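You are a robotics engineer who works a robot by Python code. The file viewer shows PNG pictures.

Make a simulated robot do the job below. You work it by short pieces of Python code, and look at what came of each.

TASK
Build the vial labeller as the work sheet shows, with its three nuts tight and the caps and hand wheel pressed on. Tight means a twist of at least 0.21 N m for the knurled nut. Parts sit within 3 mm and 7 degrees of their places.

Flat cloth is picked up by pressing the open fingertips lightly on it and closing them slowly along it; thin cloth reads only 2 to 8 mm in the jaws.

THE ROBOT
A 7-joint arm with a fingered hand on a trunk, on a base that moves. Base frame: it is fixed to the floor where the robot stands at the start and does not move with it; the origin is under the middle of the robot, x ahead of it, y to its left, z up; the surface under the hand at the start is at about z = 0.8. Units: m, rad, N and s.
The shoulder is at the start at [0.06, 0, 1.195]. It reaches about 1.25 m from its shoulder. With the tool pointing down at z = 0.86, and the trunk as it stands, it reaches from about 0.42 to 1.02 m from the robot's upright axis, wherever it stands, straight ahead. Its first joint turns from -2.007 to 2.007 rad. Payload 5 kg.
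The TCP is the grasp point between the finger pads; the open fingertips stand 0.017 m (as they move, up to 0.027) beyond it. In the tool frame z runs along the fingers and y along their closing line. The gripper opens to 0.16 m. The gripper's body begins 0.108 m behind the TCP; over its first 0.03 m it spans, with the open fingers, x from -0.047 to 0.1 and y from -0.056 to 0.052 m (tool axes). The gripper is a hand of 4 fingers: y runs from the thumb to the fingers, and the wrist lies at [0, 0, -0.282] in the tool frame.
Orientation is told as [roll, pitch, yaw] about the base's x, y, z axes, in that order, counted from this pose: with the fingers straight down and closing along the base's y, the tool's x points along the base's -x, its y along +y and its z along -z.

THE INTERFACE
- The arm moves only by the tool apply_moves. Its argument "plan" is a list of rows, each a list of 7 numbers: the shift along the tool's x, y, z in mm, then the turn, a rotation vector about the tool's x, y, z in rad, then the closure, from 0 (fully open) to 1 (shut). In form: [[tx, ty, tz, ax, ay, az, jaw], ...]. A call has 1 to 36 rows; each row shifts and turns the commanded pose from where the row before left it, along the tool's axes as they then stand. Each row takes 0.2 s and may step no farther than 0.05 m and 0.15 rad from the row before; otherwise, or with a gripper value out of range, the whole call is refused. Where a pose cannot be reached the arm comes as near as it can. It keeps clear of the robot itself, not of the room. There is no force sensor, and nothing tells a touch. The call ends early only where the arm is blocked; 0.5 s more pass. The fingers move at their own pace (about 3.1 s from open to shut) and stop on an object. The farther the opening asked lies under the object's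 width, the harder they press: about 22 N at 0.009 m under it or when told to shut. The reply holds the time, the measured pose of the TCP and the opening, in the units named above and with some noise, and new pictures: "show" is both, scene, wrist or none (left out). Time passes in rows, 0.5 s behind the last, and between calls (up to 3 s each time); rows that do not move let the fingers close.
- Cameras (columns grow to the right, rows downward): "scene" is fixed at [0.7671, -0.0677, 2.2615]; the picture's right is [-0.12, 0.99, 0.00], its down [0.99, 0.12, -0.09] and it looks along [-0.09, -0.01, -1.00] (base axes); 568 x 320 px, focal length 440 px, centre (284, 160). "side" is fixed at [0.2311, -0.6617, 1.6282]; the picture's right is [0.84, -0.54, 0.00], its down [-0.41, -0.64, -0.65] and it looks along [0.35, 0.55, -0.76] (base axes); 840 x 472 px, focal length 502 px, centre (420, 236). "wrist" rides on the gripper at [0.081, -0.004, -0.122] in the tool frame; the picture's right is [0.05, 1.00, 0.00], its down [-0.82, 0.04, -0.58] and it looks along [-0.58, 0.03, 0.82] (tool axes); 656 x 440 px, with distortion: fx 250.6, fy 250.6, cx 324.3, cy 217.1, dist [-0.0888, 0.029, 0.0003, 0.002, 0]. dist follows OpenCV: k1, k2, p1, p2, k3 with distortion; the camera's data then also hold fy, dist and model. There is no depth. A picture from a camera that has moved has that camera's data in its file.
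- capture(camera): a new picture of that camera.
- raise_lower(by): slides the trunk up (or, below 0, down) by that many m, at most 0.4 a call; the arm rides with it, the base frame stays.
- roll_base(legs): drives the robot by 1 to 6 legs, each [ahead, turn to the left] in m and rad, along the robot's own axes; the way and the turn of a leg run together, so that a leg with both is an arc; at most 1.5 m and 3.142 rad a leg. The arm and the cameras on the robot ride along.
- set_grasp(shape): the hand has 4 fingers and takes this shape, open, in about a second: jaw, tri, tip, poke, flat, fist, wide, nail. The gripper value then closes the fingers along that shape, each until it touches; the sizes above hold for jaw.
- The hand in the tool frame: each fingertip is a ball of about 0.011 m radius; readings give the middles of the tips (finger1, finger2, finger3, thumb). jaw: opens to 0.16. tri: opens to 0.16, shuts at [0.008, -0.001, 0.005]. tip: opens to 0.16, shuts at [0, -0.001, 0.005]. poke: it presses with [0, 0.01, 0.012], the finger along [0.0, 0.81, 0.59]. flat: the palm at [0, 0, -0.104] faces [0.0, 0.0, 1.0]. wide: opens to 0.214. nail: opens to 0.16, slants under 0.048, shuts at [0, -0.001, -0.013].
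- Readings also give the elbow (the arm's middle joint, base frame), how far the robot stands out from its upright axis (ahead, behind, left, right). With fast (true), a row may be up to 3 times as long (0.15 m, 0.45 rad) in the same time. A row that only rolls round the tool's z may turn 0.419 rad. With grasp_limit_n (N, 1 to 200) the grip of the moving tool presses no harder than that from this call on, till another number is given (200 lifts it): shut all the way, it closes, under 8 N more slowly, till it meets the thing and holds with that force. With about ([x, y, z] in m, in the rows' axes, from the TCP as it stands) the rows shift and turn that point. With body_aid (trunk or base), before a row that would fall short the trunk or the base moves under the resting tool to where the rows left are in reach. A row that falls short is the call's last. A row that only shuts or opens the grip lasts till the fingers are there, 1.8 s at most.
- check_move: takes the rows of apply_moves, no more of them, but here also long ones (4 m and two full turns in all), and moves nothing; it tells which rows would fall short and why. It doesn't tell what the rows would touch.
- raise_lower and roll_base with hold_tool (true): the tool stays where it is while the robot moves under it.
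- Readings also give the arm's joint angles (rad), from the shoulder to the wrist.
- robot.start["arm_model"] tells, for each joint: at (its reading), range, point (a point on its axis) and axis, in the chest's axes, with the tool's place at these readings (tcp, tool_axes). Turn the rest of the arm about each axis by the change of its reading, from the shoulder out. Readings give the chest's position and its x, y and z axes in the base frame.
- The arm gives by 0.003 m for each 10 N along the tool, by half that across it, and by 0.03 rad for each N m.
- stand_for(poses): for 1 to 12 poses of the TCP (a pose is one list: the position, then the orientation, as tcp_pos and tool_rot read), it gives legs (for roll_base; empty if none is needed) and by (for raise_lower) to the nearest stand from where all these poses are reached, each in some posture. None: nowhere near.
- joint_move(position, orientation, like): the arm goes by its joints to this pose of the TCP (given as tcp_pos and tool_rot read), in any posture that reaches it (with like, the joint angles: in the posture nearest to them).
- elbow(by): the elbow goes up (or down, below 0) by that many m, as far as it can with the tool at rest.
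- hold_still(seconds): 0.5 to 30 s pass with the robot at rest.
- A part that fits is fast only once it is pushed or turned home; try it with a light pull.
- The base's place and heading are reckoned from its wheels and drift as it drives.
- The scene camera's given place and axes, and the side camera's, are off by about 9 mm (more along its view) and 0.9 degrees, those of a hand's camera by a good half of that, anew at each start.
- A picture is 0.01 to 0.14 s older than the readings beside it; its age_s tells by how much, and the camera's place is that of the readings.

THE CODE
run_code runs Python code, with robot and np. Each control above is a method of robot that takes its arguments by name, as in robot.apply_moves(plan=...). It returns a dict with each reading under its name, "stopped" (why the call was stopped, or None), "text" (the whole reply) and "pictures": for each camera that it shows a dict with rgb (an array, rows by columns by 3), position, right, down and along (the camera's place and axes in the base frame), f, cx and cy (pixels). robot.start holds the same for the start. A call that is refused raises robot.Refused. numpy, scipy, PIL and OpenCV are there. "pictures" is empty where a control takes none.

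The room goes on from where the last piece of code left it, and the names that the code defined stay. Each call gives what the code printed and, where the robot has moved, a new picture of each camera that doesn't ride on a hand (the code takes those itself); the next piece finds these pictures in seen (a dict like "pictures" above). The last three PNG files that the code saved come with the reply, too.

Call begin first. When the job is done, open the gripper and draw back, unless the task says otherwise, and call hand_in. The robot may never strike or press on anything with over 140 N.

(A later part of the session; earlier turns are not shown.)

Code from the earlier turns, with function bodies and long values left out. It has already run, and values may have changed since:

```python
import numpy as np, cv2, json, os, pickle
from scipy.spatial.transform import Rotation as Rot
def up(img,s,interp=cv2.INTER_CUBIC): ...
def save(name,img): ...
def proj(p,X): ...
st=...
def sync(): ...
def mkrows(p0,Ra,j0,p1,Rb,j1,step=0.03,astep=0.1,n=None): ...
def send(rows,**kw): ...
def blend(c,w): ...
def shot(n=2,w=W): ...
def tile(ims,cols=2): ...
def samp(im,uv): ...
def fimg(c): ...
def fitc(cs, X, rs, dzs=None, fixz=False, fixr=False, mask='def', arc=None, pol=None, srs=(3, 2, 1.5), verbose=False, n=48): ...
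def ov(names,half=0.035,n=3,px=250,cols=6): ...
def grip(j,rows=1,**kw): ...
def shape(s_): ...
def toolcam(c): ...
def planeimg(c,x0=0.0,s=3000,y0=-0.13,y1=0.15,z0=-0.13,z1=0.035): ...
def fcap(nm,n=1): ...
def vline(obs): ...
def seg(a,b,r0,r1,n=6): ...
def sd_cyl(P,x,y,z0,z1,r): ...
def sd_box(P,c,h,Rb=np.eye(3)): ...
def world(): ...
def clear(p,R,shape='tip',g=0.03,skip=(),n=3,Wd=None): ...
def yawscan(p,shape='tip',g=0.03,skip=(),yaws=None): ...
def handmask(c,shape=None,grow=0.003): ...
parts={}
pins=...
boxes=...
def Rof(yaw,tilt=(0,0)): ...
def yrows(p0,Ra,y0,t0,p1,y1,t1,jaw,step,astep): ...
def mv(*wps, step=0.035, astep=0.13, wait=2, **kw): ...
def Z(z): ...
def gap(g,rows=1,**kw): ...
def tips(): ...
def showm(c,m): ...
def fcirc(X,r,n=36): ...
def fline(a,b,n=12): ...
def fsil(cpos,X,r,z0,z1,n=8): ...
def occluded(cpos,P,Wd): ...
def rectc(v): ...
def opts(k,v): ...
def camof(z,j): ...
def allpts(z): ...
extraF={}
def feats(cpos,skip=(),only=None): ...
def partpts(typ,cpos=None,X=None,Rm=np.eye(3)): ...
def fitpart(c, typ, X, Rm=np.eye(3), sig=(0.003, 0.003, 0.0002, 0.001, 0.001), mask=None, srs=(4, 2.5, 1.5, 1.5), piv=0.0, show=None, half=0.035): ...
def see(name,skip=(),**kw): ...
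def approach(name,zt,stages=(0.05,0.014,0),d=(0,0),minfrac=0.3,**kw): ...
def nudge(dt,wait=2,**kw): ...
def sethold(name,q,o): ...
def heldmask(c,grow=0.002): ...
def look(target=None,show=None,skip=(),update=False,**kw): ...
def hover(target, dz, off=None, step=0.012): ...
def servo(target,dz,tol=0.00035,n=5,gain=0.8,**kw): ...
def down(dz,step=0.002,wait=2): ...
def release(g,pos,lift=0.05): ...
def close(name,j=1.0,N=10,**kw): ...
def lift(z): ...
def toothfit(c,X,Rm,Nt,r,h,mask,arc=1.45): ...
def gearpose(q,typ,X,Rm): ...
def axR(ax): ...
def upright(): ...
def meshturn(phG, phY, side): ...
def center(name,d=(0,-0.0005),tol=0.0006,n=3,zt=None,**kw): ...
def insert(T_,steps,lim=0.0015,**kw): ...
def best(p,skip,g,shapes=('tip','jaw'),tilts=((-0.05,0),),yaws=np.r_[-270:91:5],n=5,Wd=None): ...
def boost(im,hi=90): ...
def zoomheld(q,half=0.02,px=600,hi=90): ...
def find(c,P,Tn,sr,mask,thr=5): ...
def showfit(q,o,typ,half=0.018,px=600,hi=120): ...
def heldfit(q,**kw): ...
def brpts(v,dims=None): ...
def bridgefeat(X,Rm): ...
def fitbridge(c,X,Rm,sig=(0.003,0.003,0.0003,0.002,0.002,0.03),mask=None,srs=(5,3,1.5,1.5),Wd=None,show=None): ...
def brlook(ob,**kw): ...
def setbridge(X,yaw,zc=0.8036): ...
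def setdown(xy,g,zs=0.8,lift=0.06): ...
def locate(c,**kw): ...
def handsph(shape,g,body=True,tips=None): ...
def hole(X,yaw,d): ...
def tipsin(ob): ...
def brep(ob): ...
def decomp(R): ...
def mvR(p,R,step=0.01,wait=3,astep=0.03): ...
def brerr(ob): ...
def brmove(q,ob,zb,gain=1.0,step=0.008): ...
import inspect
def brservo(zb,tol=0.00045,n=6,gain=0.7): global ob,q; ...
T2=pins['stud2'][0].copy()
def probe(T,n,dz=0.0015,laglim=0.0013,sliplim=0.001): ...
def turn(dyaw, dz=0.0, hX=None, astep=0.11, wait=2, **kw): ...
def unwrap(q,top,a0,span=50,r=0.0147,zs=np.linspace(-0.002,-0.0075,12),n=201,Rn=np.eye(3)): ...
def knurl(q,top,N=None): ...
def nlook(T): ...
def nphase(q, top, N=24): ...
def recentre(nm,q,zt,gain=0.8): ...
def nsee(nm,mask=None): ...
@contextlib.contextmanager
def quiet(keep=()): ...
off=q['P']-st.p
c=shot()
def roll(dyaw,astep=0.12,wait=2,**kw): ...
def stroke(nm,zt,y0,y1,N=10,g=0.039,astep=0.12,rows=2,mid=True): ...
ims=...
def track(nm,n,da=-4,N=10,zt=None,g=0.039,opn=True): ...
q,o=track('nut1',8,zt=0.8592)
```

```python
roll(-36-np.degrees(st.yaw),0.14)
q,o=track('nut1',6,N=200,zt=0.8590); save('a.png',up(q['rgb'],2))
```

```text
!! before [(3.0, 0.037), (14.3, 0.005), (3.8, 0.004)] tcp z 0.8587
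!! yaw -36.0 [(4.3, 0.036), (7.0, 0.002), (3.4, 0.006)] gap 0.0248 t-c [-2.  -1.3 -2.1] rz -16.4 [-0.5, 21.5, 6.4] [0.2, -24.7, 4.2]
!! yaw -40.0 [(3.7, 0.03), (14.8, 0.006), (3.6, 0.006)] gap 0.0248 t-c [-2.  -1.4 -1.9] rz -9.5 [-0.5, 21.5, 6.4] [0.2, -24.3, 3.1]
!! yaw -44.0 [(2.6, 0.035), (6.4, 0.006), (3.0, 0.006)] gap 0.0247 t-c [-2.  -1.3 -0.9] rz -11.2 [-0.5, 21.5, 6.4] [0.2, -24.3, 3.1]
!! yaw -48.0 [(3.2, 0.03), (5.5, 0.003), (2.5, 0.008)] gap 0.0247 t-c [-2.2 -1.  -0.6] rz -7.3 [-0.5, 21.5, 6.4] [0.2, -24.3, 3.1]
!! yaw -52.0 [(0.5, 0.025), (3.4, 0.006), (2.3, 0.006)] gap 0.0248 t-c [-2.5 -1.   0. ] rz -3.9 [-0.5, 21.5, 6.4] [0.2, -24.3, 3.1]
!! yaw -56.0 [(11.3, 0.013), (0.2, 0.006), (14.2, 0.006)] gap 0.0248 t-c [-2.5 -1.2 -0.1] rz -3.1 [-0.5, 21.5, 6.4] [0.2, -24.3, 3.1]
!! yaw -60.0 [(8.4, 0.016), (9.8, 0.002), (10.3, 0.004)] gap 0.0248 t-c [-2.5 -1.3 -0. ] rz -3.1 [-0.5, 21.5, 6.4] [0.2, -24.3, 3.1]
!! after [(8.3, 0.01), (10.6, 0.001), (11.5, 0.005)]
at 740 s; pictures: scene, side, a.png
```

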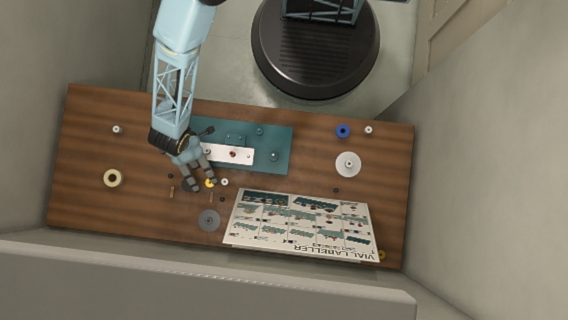

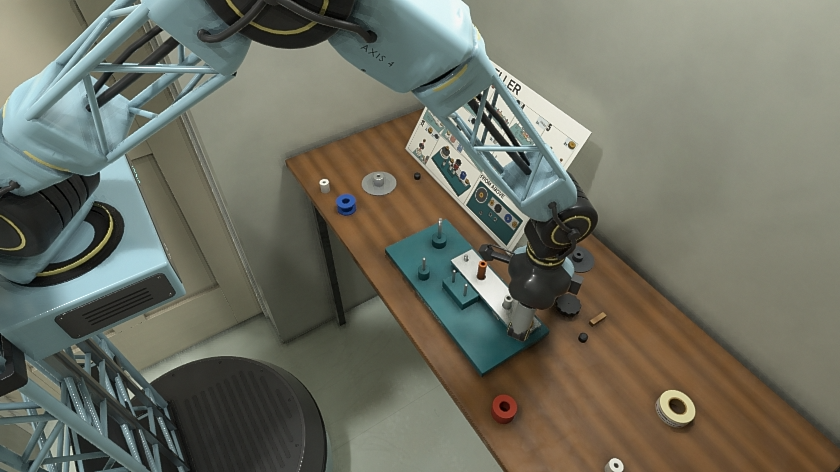

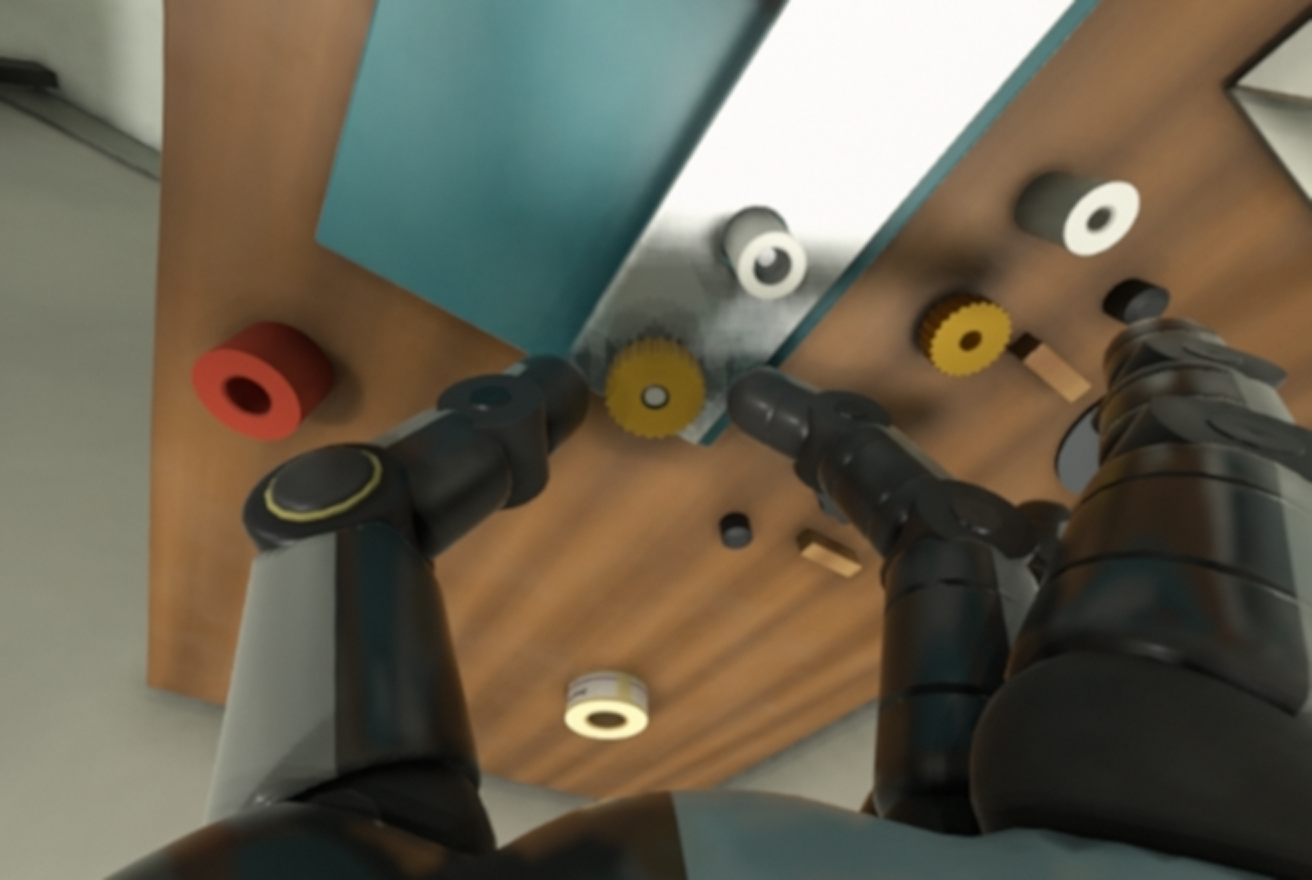

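```python
def nphase(q,top,N=24):
    d=q['position']-top; a0=np.degrees(np.arctan2(d[1],d[0])); out=[]; hm=handmask(q,grow=0.0005)
    for a_,z_,span in((a0+180,0.0,70),(a0,-0.010,55),(a0,0.0,55)):
        n=281; g=lambda r:unwrap(q,top,a_,span,r=r,zs=np.array([z_]),n=n)[1][0]
        an=np.radians(a_+np.linspace(-span,span,n)); sg=7.5/(2*span/(n-1))
        sm=lambda s:cv2.GaussianBlur(s.T.copy(),(0,0),sigmaX=sg,sigmaY=0.01).T
        mid=np.mean([g(r) for r in(0.0140,0.0144,0.0148)],0); ins=sm(g(0.0128)); outs=sm(g(0.0162)); dv=ins-outs
        uv=proj(q,np.c_[0.0147*np.cos(an),0.0147*np.sin(an),np.full(n,z_)]+top).round().astype(int); ok=hm[uv[:,1],uv[:,0]]==0
        w=cv2.GaussianBlur(ok.astype(np.float32)[None],(0,0),sg)[0]*ok*np.hanning(n)**0.7
        s=((mid-sm(mid))*dv).sum(1); z=(s*w*np.exp(-1j*N*an)).sum()/np.sqrt(((dv**2).sum(1)*w**2).sum()+1e-6)
        out.append(z)
    zt=sum(z*abs(z) for z in out[:2]); f=lambda z:(round(-np.degrees(np.angle(z))/N%15,1),round(abs(z),0))
    return [f(z) for z in out]
roll(-36-np.degrees(st.yaw),0.14)
q,o=track('nut1',14,N=200,zt=0.8590)
```

```text
!! before [(10.6, 48.0), (10.4, 53.0), (10.1, 17.0)] tcp z 0.8597
!! yaw -36.0 [(10.0, 40.0), (11.0, 60.0), (10.4, 8.0)] gap 0.025 t-c [-1.9 -1.2 -0.6] rz -14.8 [-0.7, 21.7, 5.7] [0.1, -23.8, 2.7]
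!! yaw -40.0 [(10.0, 31.0), (10.5, 62.0), (9.5, 9.0)] gap 0.025 t-c [-1.6 -1.4 -0.5] rz -10.0 [-0.7, 21.7, 5.7] [0.1, -23.8, 2.7]
!! yaw -44.0 [(10.1, 21.0), (11.1, 62.0), (10.5, 5.0)] gap 0.025 t-c [-1.5 -1.1 -0.2] rz -8.3 [-0.3, 21.9, 4.6] [0.1, -23.8, 2.7]
!! yaw -48.0 [(9.6, 19.0), (10.9, 64.0), (11.9, 7.0)] gap 0.025 t-c [-2.1 -0.7  0.3] rz -7.8 [-0.1, 21.0, 6.4] [0.1, -23.8, 2.7]
!! yaw -52.0 [(8.6, 22.0), (10.6, 59.0), (10.9, 7.0)] gap 0.0249 t-c [-2.  -1.   0.2] rz -6.5 [-0.9, 20.9, 5.3] [0.1, -23.8, 2.7]
!! yaw -56.0 [(8.6, 22.0), (10.3, 54.0), (9.1, 7.0)] gap 0.0249 t-c [-2.  -1.   0.2] rz -7.6 [-0.9, 20.9, 5.3] [0.1, -23.8, 2.7]
!! yaw -60.0 [(7.3, 37.0), (9.2, 57.0), (8.4, 8.0)] gap 0.025 t-c [-2.1 -1.   0.3] rz -7.4 [-0.9, 20.9, 5.3] [0.1, -23.8, 2.7]
!! yaw -64.0 [(3.9, 33.0), (6.6, 54.0), (5.6, 5.0)] gap 0.025 t-c [-2.1 -1.1  0.3] rz -3.3 [-0.3, 21.2, 6.3] [0.1, -23.8, 2.7]
!! yaw -68.0 [(0.9, 33.0), (3.2, 57.0), (3.2, 6.0)] gap 0.025 t-c [-2.2 -1.1  0.6] rz -0.3 [-0.3, 21.2, 6.3] [0.1, -23.8, 2.7]
!! yaw -72.0 [(10.3, 26.0), (0.0, 56.0), (0.5, 9.0)] gap 0.025 t-c [-2.4 -1.   0.6] rz -5.8 [-0.3, 21.2, 6.3] [0.1, -23.8, 2.7]
!! yaw -76.0 [(6.5, 23.0), (12.4, 57.0), (12.3, 16.0)] gap 0.025 t-c [-2.5 -1.   0.6] rz -9.1 [-0.3, 21.2, 6.3] [0.1, -23.8, 2.7]
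!! yaw -80.0 [(3.7, 31.0), (9.1, 55.0), (9.5, 15.0)] gap 0.025 t-c [-2.5 -1.1  0.8] rz -2.5 [-0.3, 21.2, 6.3] [0.1, -23.8, 2.7]
!! yaw -84.0 [(2.3, 34.0), (7.0, 51.0), (7.6, 18.0)] gap 0.025 t-c [-2.6 -0.5  0.8] rz -1.2 [-0.3, 21.2, 6.3] [0.1, -23.8, 2.7]
!! yaw -88.0 [(3.7, 33.0), (6.1, 50.0), (6.0, 24.0)] gap 0.0249 t-c [-2.3  1.3  0.7] rz -8.4 [-0.3, 21.2, 6.3] [0.1, -23.8, 2.7]
!! yaw -92.0 [(3.5, 39.0), (6.4, 48.0), (6.6, 36.0)] gap 0.025 t-c [-2.1  2.   0.9] rz -7.2 [-0.3, 21.2, 6.3] [-0.1, -22.8, 3.0]
!! after [(4.9, 57.0), (6.0, 45.0), (5.9, 36.0)]
at 756 s; pictures: scene, side
```

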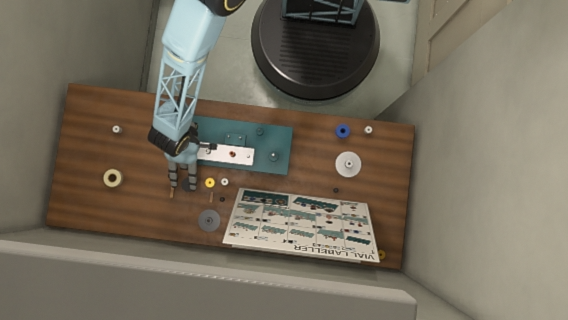

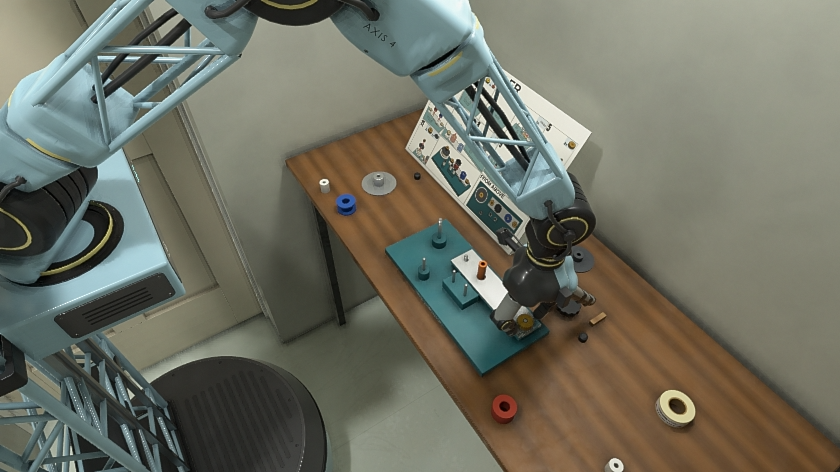

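```python
def lagrun(nm,y0,n,da=-4,N=200,zt=0.8590,closed=True,g=0.039,settle=0,verbose=True):
    L=[]
    with quiet():
        roll(y0-np.degrees(st.yaw),0.14); q,o=nsee(nm); recentre(nm,q,zt); ph0=o['ph'][1][0]
        if closed:
            grip(1.0,3,grasp_limit_n=N)
            if settle: grip(1.0,settle)
        for i in range(n+2):
            if i==n+1: gap(g,1)
            elif i: roll(da,wait=2)
            q,o=nsee(nm); d=(q['P']-st.p); L.append((np.degrees(st.yaw),Rot.from_matrix(q['R']@st.R.T).as_rotvec()[2]*1e3,o['ph'][1][0],*(st.R.T@d*1e3),st.r['finger_gap']*1e3,tips()[0][1]))
    L=np.array(L); ph=np.unwrap(np.r_[ph0,L[:,2]],period=15)-ph0
    if verbose:
        print('rz ',np.round(L[:,1],1).tolist(),'mean %.1f'%L[3:-1,1].mean()); print('nut',np.round(ph[1:],1).tolist()); print('tx ',np.round(L[:,3],1).tolist()); print('tz ',np.round(L[:,5],1).tolist()); print('spare y',L[:,7].tolist(),'gap',L[:,6].round(1).tolist())
    return L,ph
print('dry'); Ld,_=lagrun('nut1',-36,14,closed=False)
print('grip'); Lg,ph=lagrun('nut1',-36,14,settle=15)
```

```text
dry
rz  [-11.1, -10.0, -9.6, -10.4, -11.2, -10.1, -15.5, -13.6, -11.2, -12.9, -14.2, -19.7, -10.7, -10.4, -11.1, -9.9] mean -12.6
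nut [-0.3, -0.1, -0.2, -0.2, 0.0, -0.4, -0.5, -0.1, 0.6, 0.5, 0.7, 0.3, 0.3, 0.3, 0.5, 0.3]
tx  [0.4, 0.2, 0.6, 0.5, 0.1, -0.4, -0.0, -0.5, -0.5, -0.9, -0.7, -0.3, -0.8, -1.4, -1.3, -1.5]
tz  [0.7, 1.0, 0.4, 0.6, 0.8, 1.3, 0.7, 1.2, 0.9, 0.5, 0.4, 0.8, 0.0, 0.4, 0.2, 0.4]
spare y [124.9, 124.9, 124.9, 124.9, 124.9, 124.9, 124.9, 124.9, 124.9, 124.9, 124.9, 124.9, 124.9, 124.9, 124.9, 124.9] gap [39.6, 39.6, 39.6, 39.6, 39.6, 39.6, 39.6, 39.6, 39.6, 39.6, 39.6, 39.6, 39.6, 39.6, 39.6, 39.6]
grip
rz  [-12.1, -9.2, -4.4, 0.3, 0.5, -7.1, -7.3, -10.0, -9.1, -10.3, -5.9, -3.7, -6.3, -13.0, -2.2, -15.7] mean -6.2
nut [-0.5, 0.2, -0.2, -0.7, 0.3, -0.7, -0.4, 0.5, 0.3, 0.7, 1.1, 1.1, 0.7, -0.2, 0.4, -0.1]
tx  [0.8, 0.5, 0.6, 0.1, 0.2, -0.6, 1.6, 1.4, 1.2, 0.1, -0.5, -1.0, -0.5, 0.7, 0.2, -1.2]
tz  [1.2, 1.4, 0.8, 0.8, 0.6, 0.3, 0.2, 0.2, -0.1, -0.0, -0.3, -0.6, -1.3, -5.8, -6.6, 0.2]
spare y [95.7, 95.7, 95.7, 95.7, 95.7, 95.7, 95.7, 95.7, 95.7, 95.7, 95.9, 95.9, 95.9, 97.4, 96.4, 119.0] gap [23.9, 23.9, 23.9, 23.9, 23.9, 24.0, 23.9, 23.8, 23.7, 23.7, 23.6, 23.7, 23.6, 20.9, 20.4, 41.2]
at 788 s; pictures: scene, side
```

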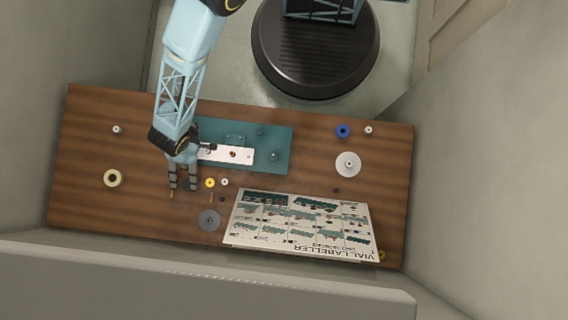

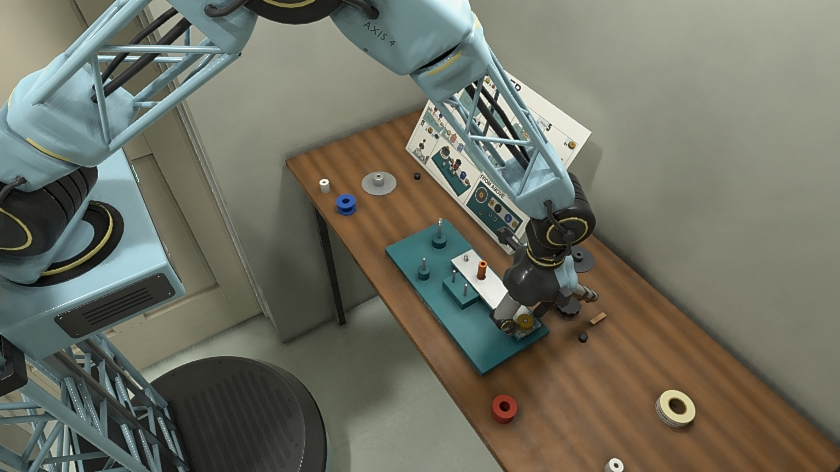

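```python
with quiet():
    roll(-44-np.degrees(st.yaw),0.14); q,o=nsee('nut1'); recentre('nut1',q,0.8590); gap(0.035,1)
for i in range(5):
    with quiet():
        down(0.001,wait=2); q,o=nsee('nut1')
    print('true z %.4f lag %.2f'%(q['P'][2],(q['P']-st.p)[2]*1e3),tips()[1],tips()[3])
    if (q['P']-st.p)[2]>0.0013: break
```

```text
true z 0.8581 lag -0.48 [1.0, 27.9, 5.8] [0.3, -30.3, 4.0]
true z 0.8577 lag 0.04 [1.0, 27.9, 5.8] [0.3, -30.3, 4.0]
true z 0.8573 lag 0.64 [1.0, 27.9, 5.8] [0.3, -30.3, 4.0]
true z 0.8572 lag 1.61 [1.0, 27.9, 5.8] [0.3, -30.3, 4.0]
at 794 s; pictures: scene, side
```

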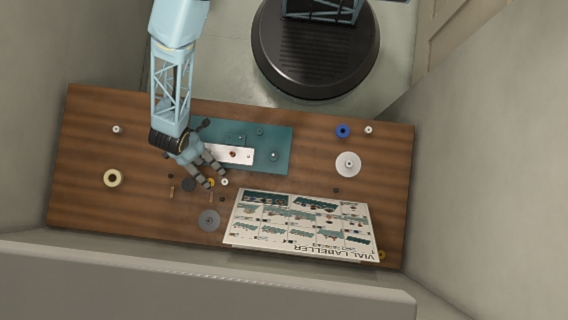

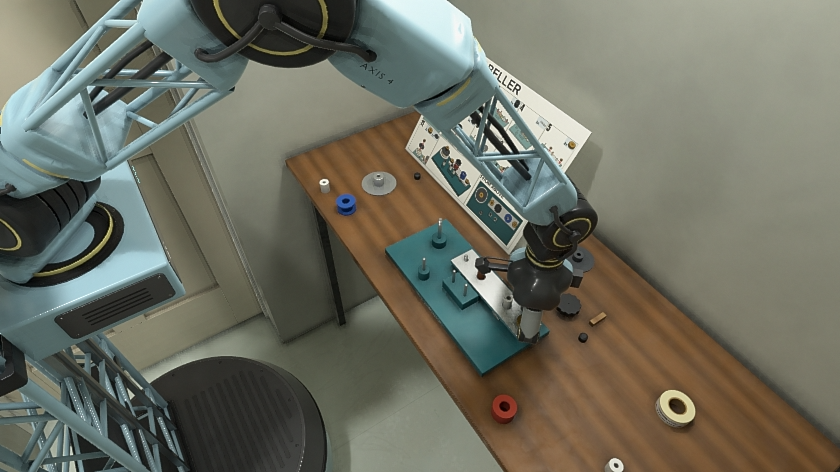

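```python
def lagrun2(nm,n,da=-4,N=200,g=0.037,settle=8,verbose=True):
    L=[]
    with quiet():
        q,o=nsee(nm); ph0=o['ph'][1][0]
        grip(1.0,3,grasp_limit_n=N)
        if settle: grip(1.0,settle)
        for i in range(n+2):
            if i==n+1: gap(g,1)
            elif i: roll(da,wait=2)
            q,o=nsee(nm); d=(q['P']-st.p); L.append((np.degrees(st.yaw),Rot.from_matrix(q['R']@st.R.T).as_rotvec()[2]*1e3,o['ph'][1][0],*(st.R.T@d*1e3),st.r['finger_gap']*1e3,tips()[0][1],q['P'][2]))
    L=np.array(L); ph=np.unwrap(np.r_[ph0,L[:,2]],period=15)-ph0
    if verbose:
        print('yaw',L[0,0].round(),L[-1,0].round()); print('rz ',np.round(L[:,1],1).tolist(),'mean %.1f'%L[3:-1,1].mean()); print('nut',np.round(ph[1:],1).tolist()); print('tx ',np.round(L[:,3],1).tolist()); print('z ',np.round(L[:,8],4).tolist()); print('gap',L[:,6].round(1).tolist())
    return L,ph,q
L,ph,q=lagrun2('nut1',20); save('a.png',up(q['rgb'],2))
```

```text
yaw -44.0 -124.0
rz  [-10.2, 2.4, -0.8, 1.8, 0.6, 1.0, -14.2, -8.1, -11.9, -11.0, -4.8, -4.1, 4.9, 11.3, 16.5, 8.7, 5.7, 15.0, 11.8, 3.8, 5.4, -6.0] mean 1.8
nut [-1.0, -1.4, -0.8, -1.1, -1.0, -1.0, 0.6, 0.3, 0.1, 1.2, 0.5, 0.2, -0.2, -0.3, -0.8, -1.4, -0.7, -0.1, -0.6, -3.0, -5.4, -1.6]
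tx  [0.8, 0.5, 1.1, 1.7, 2.3, 2.6, 3.6, 4.1, 3.7, 3.3, 3.3, 3.4, 3.3, 2.9, 3.5, 1.2, -1.2, -2.9, -5.2, -6.0, -6.4, -2.9]
z  [0.8565, 0.8564, 0.8565, 0.8566, 0.8566, 0.8566, 0.8564, 0.8565, 0.8565, 0.8567, 0.8565, 0.8564, 0.8565, 0.8569, 0.8572, 0.8572, 0.8575, 0.8574, 0.8577, 0.8578, 0.8591, 0.8568]
gap [27.2, 28.0, 27.9, 27.9, 27.9, 28.4, 28.2, 27.6, 27.2, 27.0, 26.6, 26.5, 26.6, 26.5, 26.6, 27.0, 27.0, 27.4, 27.9, 27.3, 27.3, 39.1]
at 813 s; pictures: scene, side, a.png
```

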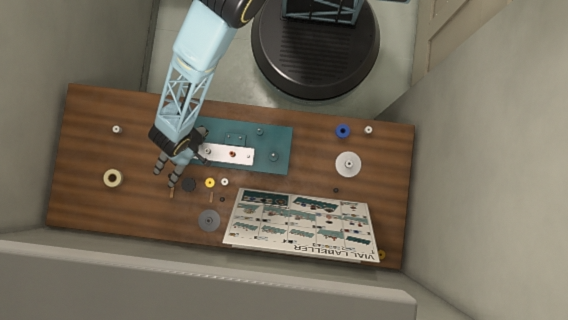

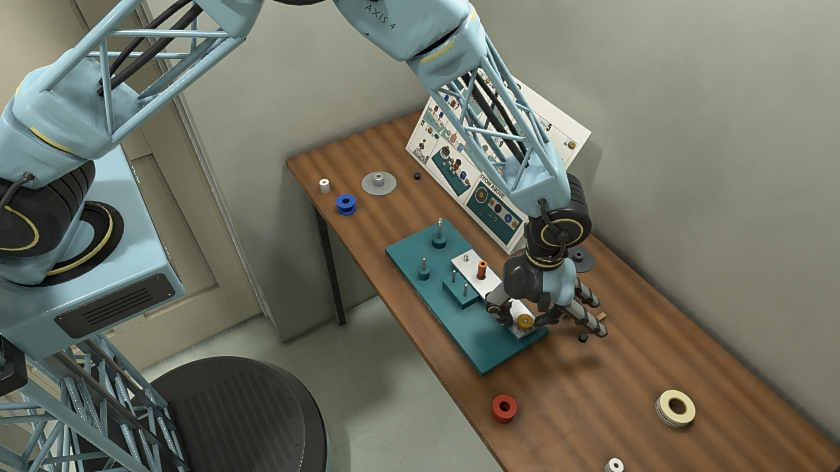

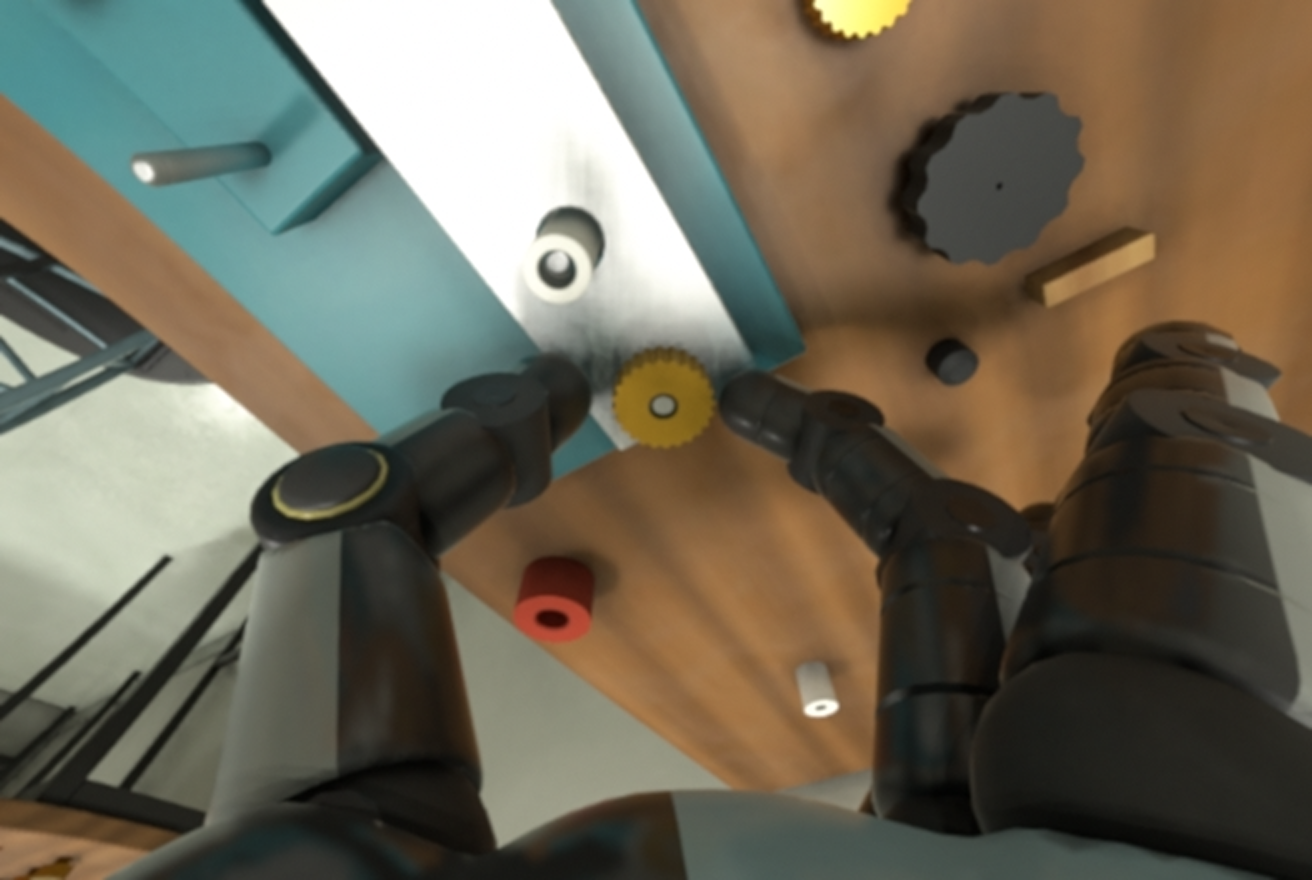

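```python
gap(0.042,1); mv((st.p+[0,0,0.012],None,None,0.004),(Z(0.93),None,None,0.02),wait=3)
parts['nut1']=(np.r_[T2[:2],0.8392],'nut')
c=shot(); q=locate(c,show='a.png')
for nm in('red','nut2','rol3','nut1'):
    o=fitpart(q,parts[nm][1],parts[nm][0]); print(nm,np.round(o['z'][:3]*1e3,2),o['frac'])
best(np.r_[parts['nut2'][0][:2],0.8205],('nut2',),0.038,shapes=('tip',),tilts=((-0.05,0),(0,0)),n=8)
```

```text
locate: n 329 med px 0.35 true-cmd mm [-3.19 -0.63 -0.26] rot [ -1.2  -8.1 -10.7] vs blend [-1.41 -0.43  0.28] sd [0.15 0.17 0.17]
red [-0.4   0.08 -0.01] 0.8208955223880597
nut2 [-0.24  0.27  0.01] 0.4318181818181818
rol3 [0. 0. 0.] 0.0
nut1 [-0.31 -0.29 -0.03] 0.34065934065934067
tip [(-125, (0, 0), [(3.5, 'table'), (4.2, 'wheel.0')]), (-125, (-0.05, 0), [(2.9, 'table'), (5.5, 'wheel.0')]), (-120, (-0.05, 0), [(2.9, 'table'), (6.8, 'disc.0')]), (-115, (-0.05, 0), [(2.9, 'table'), (5.7, 'disc.0')]), (-110, (-0.05, 0), [(2.9, 'table'), (5.4, 'disc.1')]), (-120, (0, 0), [(2.5, 'disc.0'), (3.5, 'table')]), (-130, (-0.05, 0), [(1.0, 'wheel.0'), (2.9, 'table')]), (-115, (0, 0), [(1.0, 'disc.0'), (3.5, 'table')])]
at 816 s; pictures: scene, side, a.png
```

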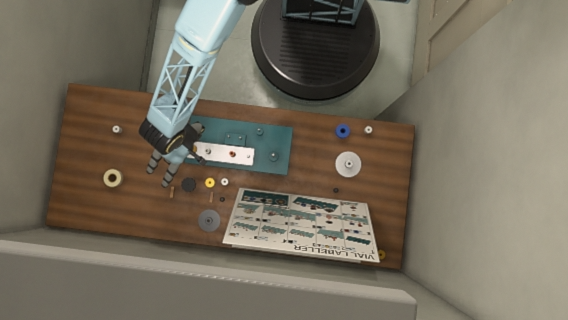

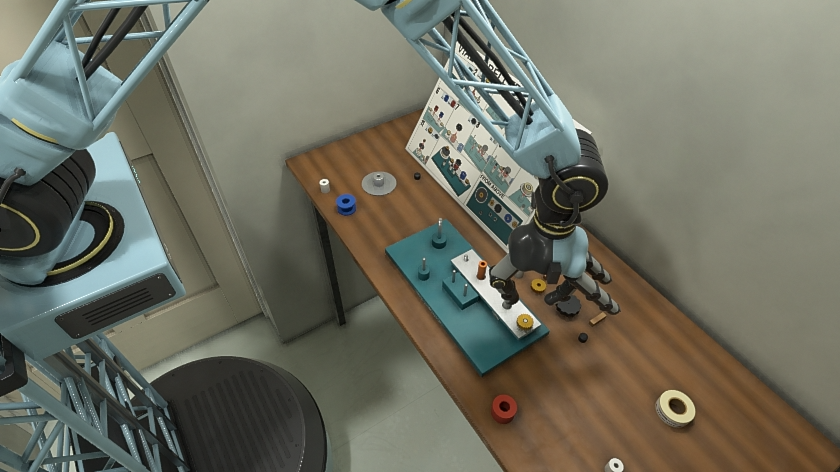

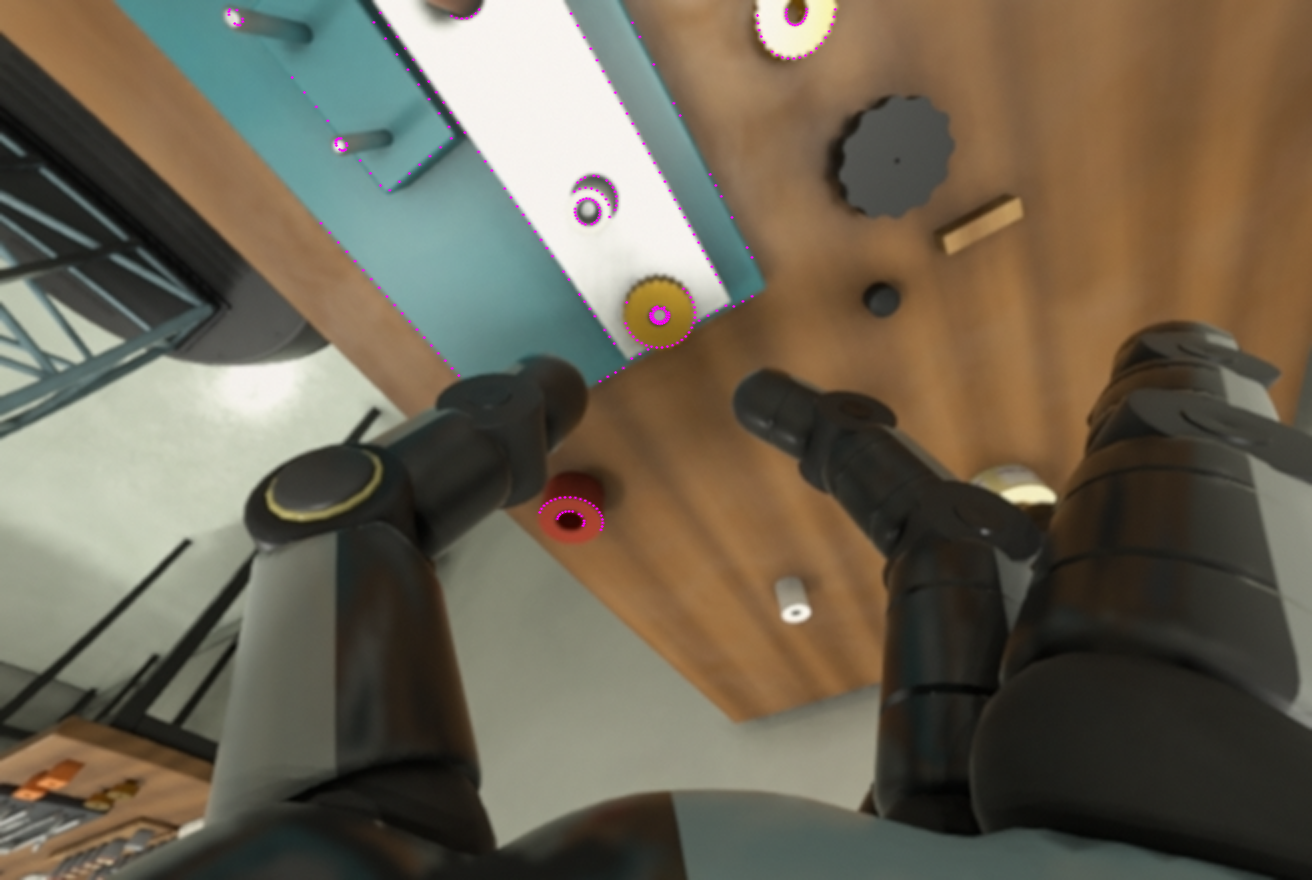

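```python
def refitbridge():
    c=shot(); sv=extraF.pop('bridge')
    try: q=locate(c,skip=('gearW','gearO'))
    finally: extraF['bridge']=sv
    o=fitbridge(q,boxes['bridge'][0]+[0,0,0.0036],boxes['bridge'][2],sig=(0.001,0.001,0.0002,0.001,0.001,0.01)); brerr(o); return q,o
n2=parts['nut2'][0]
mv((np.r_[0.68,-0.29,0.95],-100,(-0.05,0)),wait=3)
q,o=refitbridge(); bo=o
mv((np.r_[n2[:2],0.93],-119,(-0.05,0)),wait=3); gap(0.039,1)
q,o=refitbridge()
```

```text
locate: n 321 med px 0.23 true-cmd mm [-1.14 -1.79 -0.39] rot [ -2.7  -5.9 -12.2] vs blend [-0.33 -1.35  0.1 ] sd [0.21 0.22 0.15]
bridge top centre [ 0.6567 -0.2791  0.8395] rpy mrad [  -0.     0.  1567.6] in tool [  8.54 -30.28 108.58] med 0.18 n 155 sd [0.06 0.11 0.17 0.97 1.   1.12]
   holes (stud2,W,O,stud1) dx,dy mm, z: [(0.76, 0.19, 0.8323), (0.75, 0.19, 0.8323), (0.73, 0.19, 0.8323), (0.72, 0.19, 0.8323)]
locate: n 310 med px 0.17 true-cmd mm [-0.89 -1.97  0.27] rot [ -3.7  -2.4 -14.2] vs blend [-0.12 -1.25 -0.35] sd [0.19 0.23 0.15]
bridge top centre [ 0.6566 -0.28    0.8394] rpy mrad [  -0.1    0.3 1567.6] in tool [ -24.25 -103.03   85.49] med 0.16 n 115 sd [0.13 0.1  0.18 0.98 0.98 1.67]
   holes (stud2,W,O,stud1) dx,dy mm, z: [(0.69, -0.7, 0.8322), (0.68, -0.7, 0.8322), (0.67, -0.7, 0.8322), (0.66, -0.7, 0.8322)]
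at 820 s; pictures: scene, side
```

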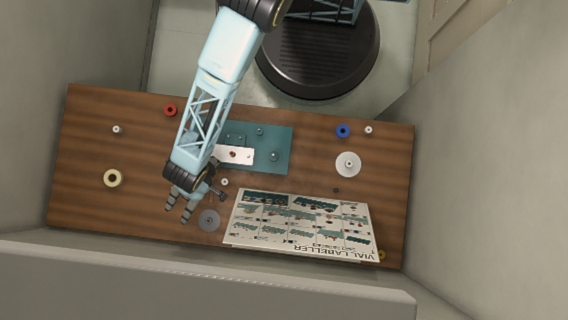

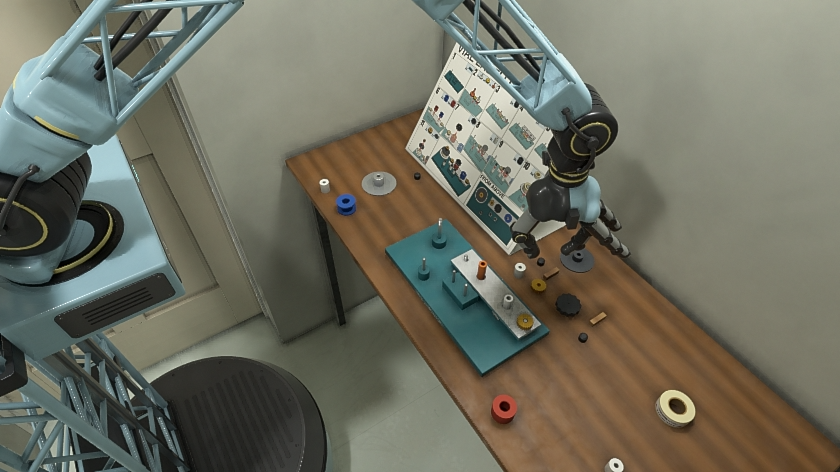

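```python
setbridge(np.array([0.65665,-0.2794]),1.5676,zc=0.8358)
print(clear(np.r_[n2[:2],0.8205],st.R,'tip',0.039,('nut2',),5))
q,o=approach('nut2',0.8212)
```

```text
[(2.9, 'table'), (6.3, 'disc.0'), (10.4, 'stick2'), (11.3, 'plate'), (11.8, 'wheel.0')]
locate: n 407 med px 0.29 true-cmd mm [-1.26 -2.1  -0.59] rot [ -0.6  -3.3 -15.2] vs blend [-0.34 -1.67  0.16] sd [0.09 0.07 0.07]
nut2 seen at [ 0.7548 -0.3056  0.8   ] moved mm [-0.15  0.1 ] med 0.17 n 78/92 frac 0.82
  part in tool frame mm [ 2.38 -3.89 70.52]
locate: n 336 med px 0.34 true-cmd mm [-1.96 -2.31 -0.98] rot [ -0.2  -3.  -16.2] vs blend [-0.85 -0.72 -0.58] sd [0.07 0.04 0.05]
nut2 seen at [ 0.7549 -0.3055  0.8001] moved mm [-0.06  0.13] med 0.20 n 75/92 frac 0.73
  part in tool frame mm [ 0.56 -1.27 34.73]
locate: n 275 med px 0.31 true-cmd mm [-0.95 -3.03 -0.06] rot [ -1.5  -3.4 -15.8] vs blend [ 0.25 -1.24 -0.85] sd [0.06 0.05 0.05]
nut2 seen at [ 0.7549 -0.3055  0.8001] moved mm [-0.07  0.15] med 0.19 n 70/93 frac 0.71
  part in tool frame mm [ 0.12 -2.44 21.94]
at 823 s; pictures: scene, side, a.png, b.png
```

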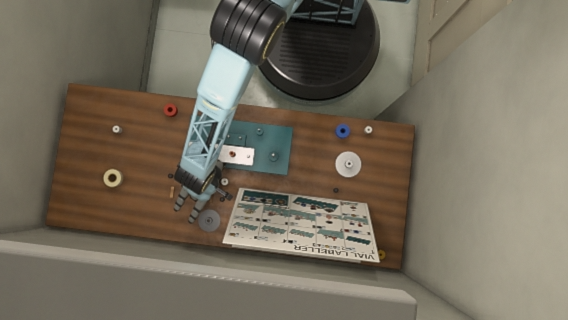

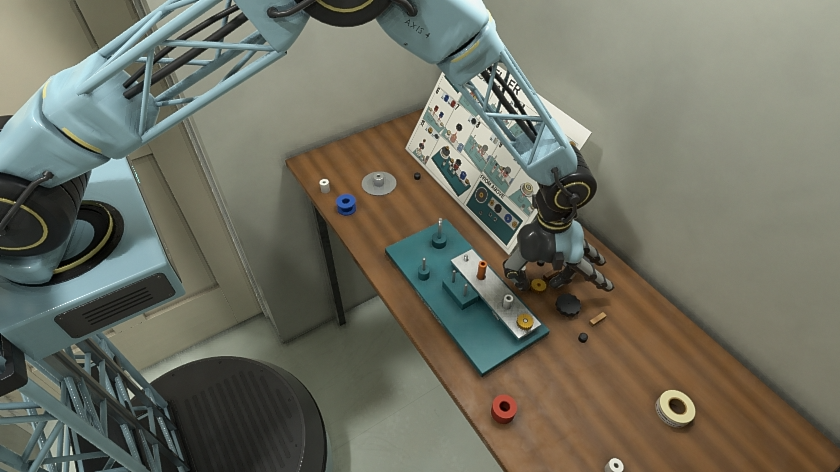

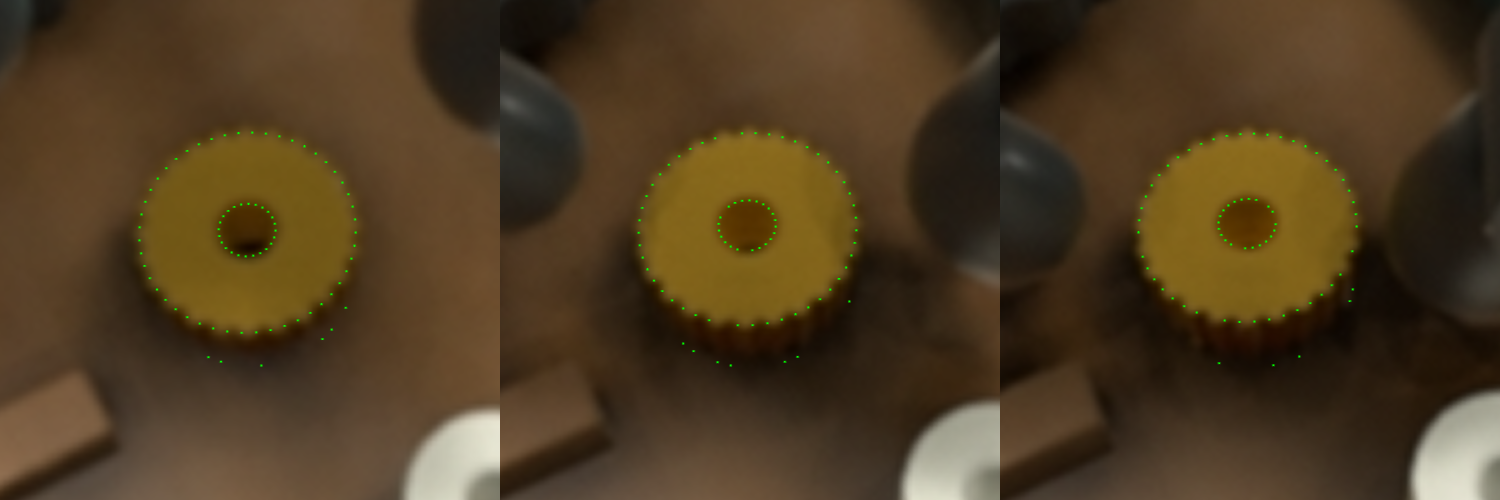

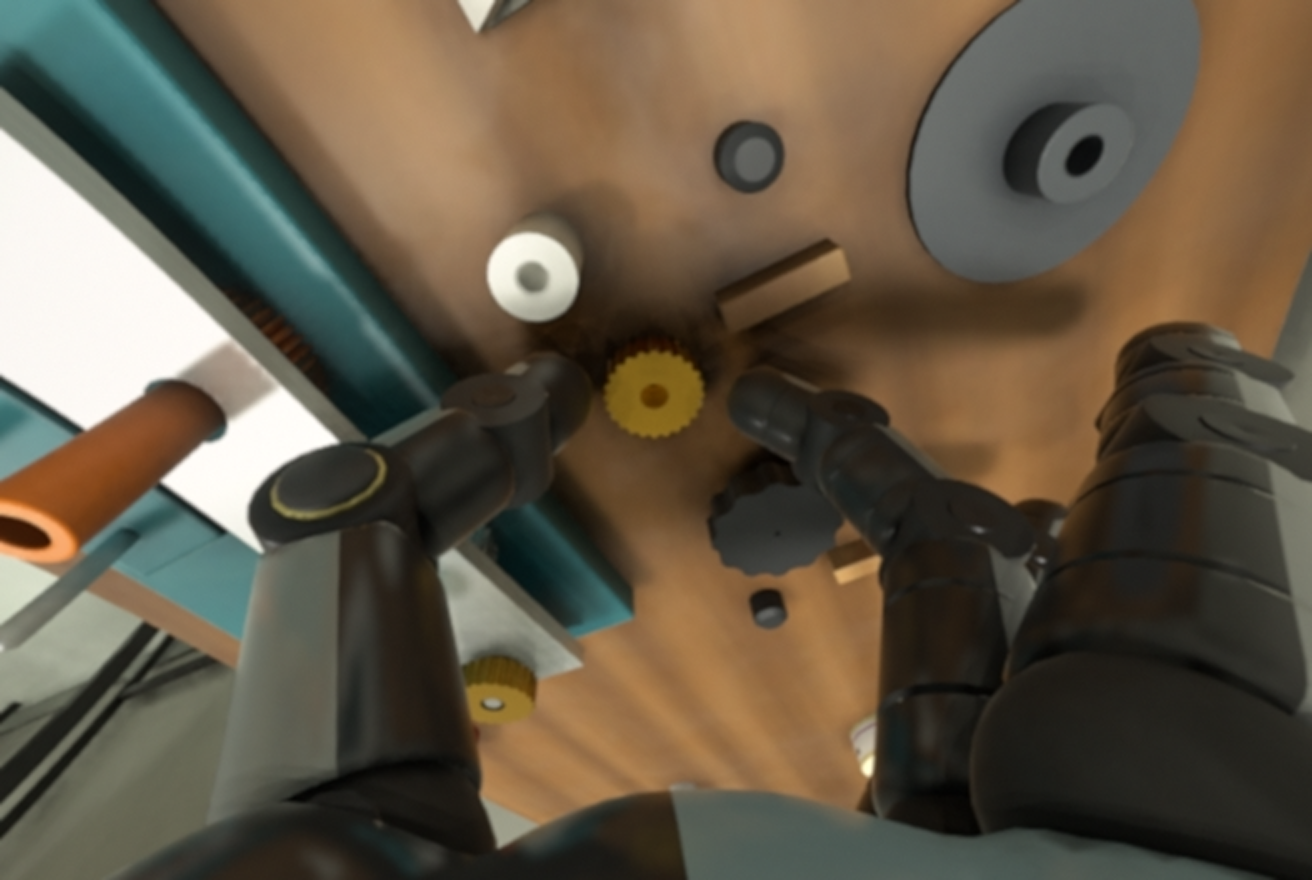

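```python
q,o=center('nut2',zt=0.8208)
q,o=close('nut2',1.0,10)
q,o=lift(0.92); print(upright(),st.hX); save('a.png',o['img'])
T1=pins['stud1'][0].copy(); Wd=world()
for z_ in(0.8585,0.864):
    print(z_,[(yw,)+tuple(clear(np.r_[T1[:2],z_],Rof(np.radians(yw),(0,0)),'tip',0.038,('stud1','bridge','sp1'),1,Wd)[0]) for yw in range(-25,-161,-5)])
print(boxes.get('sheet'))
```

```text
locate: n 275 med px 0.32 true-cmd mm [-0.94 -3.06 -0.06] rot [ -1.2  -3.3 -15.7] vs blend [ 0.26 -1.26 -0.86] sd [0.06 0.05 0.05]
nut2 seen at [ 0.7549 -0.3056  0.8001] moved mm [ 0.03 -0.04] med 0.21 n 75/93 frac 0.74
  part off the pinch (tool mm) [ 0.13 -1.06  1.27] tcp z 0.8221
locate: n 280 med px 0.35 true-cmd mm [-0.39 -2.58 -0.2 ] rot [ -1.2  -3.4 -16.1] vs blend [-0.2  -1.29 -0.48] sd [0.06 0.05 0.05]
nut2 seen at [ 0.7548 -0.3056  0.8001] moved mm [-0.04 -0.04] med 0.26 n 76/93 frac 0.69
  part off the pinch (tool mm) [-0.7  -0.51  0.1 ] tcp z 0.8209
locate: n 266 med px 0.31 true-cmd mm [-0.63 -2.49 -0.25] rot [  0.1  -3.5 -16.2] vs blend [-0.04 -0.78  0.09] sd [0.06 0.05 0.05]
nut2 seen at [ 0.7549 -0.3055  0.8001] moved mm [-0.02  0.02] med 0.18 n 74/93 frac 0.72
  part off the pinch (tool mm) [-0.03  0.14 -0.01] tcp z 0.8208
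gap 0.0237 [[29.8, 109.0, -2.7], [0.3, 20.7, 5.2], [-29.2, 103.8, 0.3], [0.1, -25.2, 3.9]]
locate: n 263 med px 0.30 true-cmd mm [-0.74 -2.46 -0.33] rot [  0.4  -3.6 -16.7] vs blend [-0.11 -0.75  0.07] sd [0.06 0.05 0.06]
nut2 seen at [ 0.7545 -0.3054  0.8   ] moved mm [-0.43  0.15] med 0.24 n 54/93 frac 0.52
  part in tool [-0.13 -1.49 20.63]
gap 0.0236 [[29.5, 96.9, 3.3], [0.3, 20.7, 5.2], [-30.1, 101.8, 3.3], [0.1, -25.2, 3.9]]
locate: n 355 med px 0.21 true-cmd mm [-0.74 -3.45  0.26] rot [ -3.   -2.7 -14.8] vs blend [-0.77 -1.63  0.4 ] sd [0.18 0.16 0.12]
held: bottom in tool mm [-0.3  -1.4  20.68] axis(world) [0.01  0.011] sd [ 0.13  0.22  0.36 17.83 15.11] med 0.30 frac 0.43
[-0.053   0.0022] [-0.0001 -0.0015  0.0206]
0.8585 [(-25, -2.7, 'post'), (-30, 2.6, 'gearO.1'), (-35, 6.1, 'gearO.1'), (-40, 7.6, 'block'), (-45, 6.5, 'block'), (-50, 5.6, 'block'), (-55, 4.4, 'pinB'), (-60, 3.5, 'sheet'), (-65, 1.2, 'sheet'), (-70, -0.3, 'sheet'), (-75, -1.0, 'sheet'), (-80, -0.8, 'sheet'), (-85, 0.2, 'sheet'), (-90, 2.0, 'sheet'), (-95, 0.2, 'sheet'), (-100, -0.8, 'sheet'), (-105, -1.0, 'sheet'), (-110, -0.3, 'sheet'), (-115, 1.5, 'sheet'), (-120, 8.7, 'sheet'), (-125, 17.1, 'sheet'), (-130, 16.6, 'gearO.0'), (-135, 15.4, 'gearO.0'), (-140, 12.4, 'gearO.1'), (-145, 8.7, 'gearO.1'), (-150, 4.8, 'gearO.1'), (-155, 0.8, 'gearO.1'), (-160, -3.4, 'gearO.1')]
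0.864 [(-25, -2.5, 'post'), (-30, 3.3, 'gearO.1'), (-35, 6.7, 'gearO.1'), (-40, 10.1, 'gearO.1'), (-45, 10.1, 'pinB'), (-50, 8.4, 'pinB'), (-55, 7.3, 'pinB'), (-60, 6.3, 'sheet'), (-65, 3.9, 'sheet'), (-70, 2.4, 'sheet'), (-75, 1.7, 'sheet'), (-80, 1.9, 'sheet'), (-85, 2.9, 'sheet'), (-90, 4.8, 'sheet'), (-95, 2.9, 'sheet'), (-100, 1.9, 'sheet'), (-105, 1.7, 'sheet'), (-110, 2.4, 'sheet'), (-115, 4.2, 'sheet'), (-120, 10.9, 'sheet'), (-125, 19.4, 'sheet'), (-130, 19.0, 'gearO.1'), (-135, 15.8, 'gearO.1'), (-140, 12.4, 'gearO.1'), (-145, 8.7, 'gearO.1'), (-150, 4.8, 'gearO.1'), (-155, 0.8, 'gearO.1'), (-160, -3.2, 'gearO.1')]
(array([0.8349, 0.001 , 0.9293]), array([0.15 , 0.213, 0.004]), array([[ 0.4999,  0.    , -0.8661],
       [-0.    ,  1.    ,  0.    ],
       [ 0.8661,  0.    ,  0.4999]]))
at 829 s; pictures: scene, side, a.png
```

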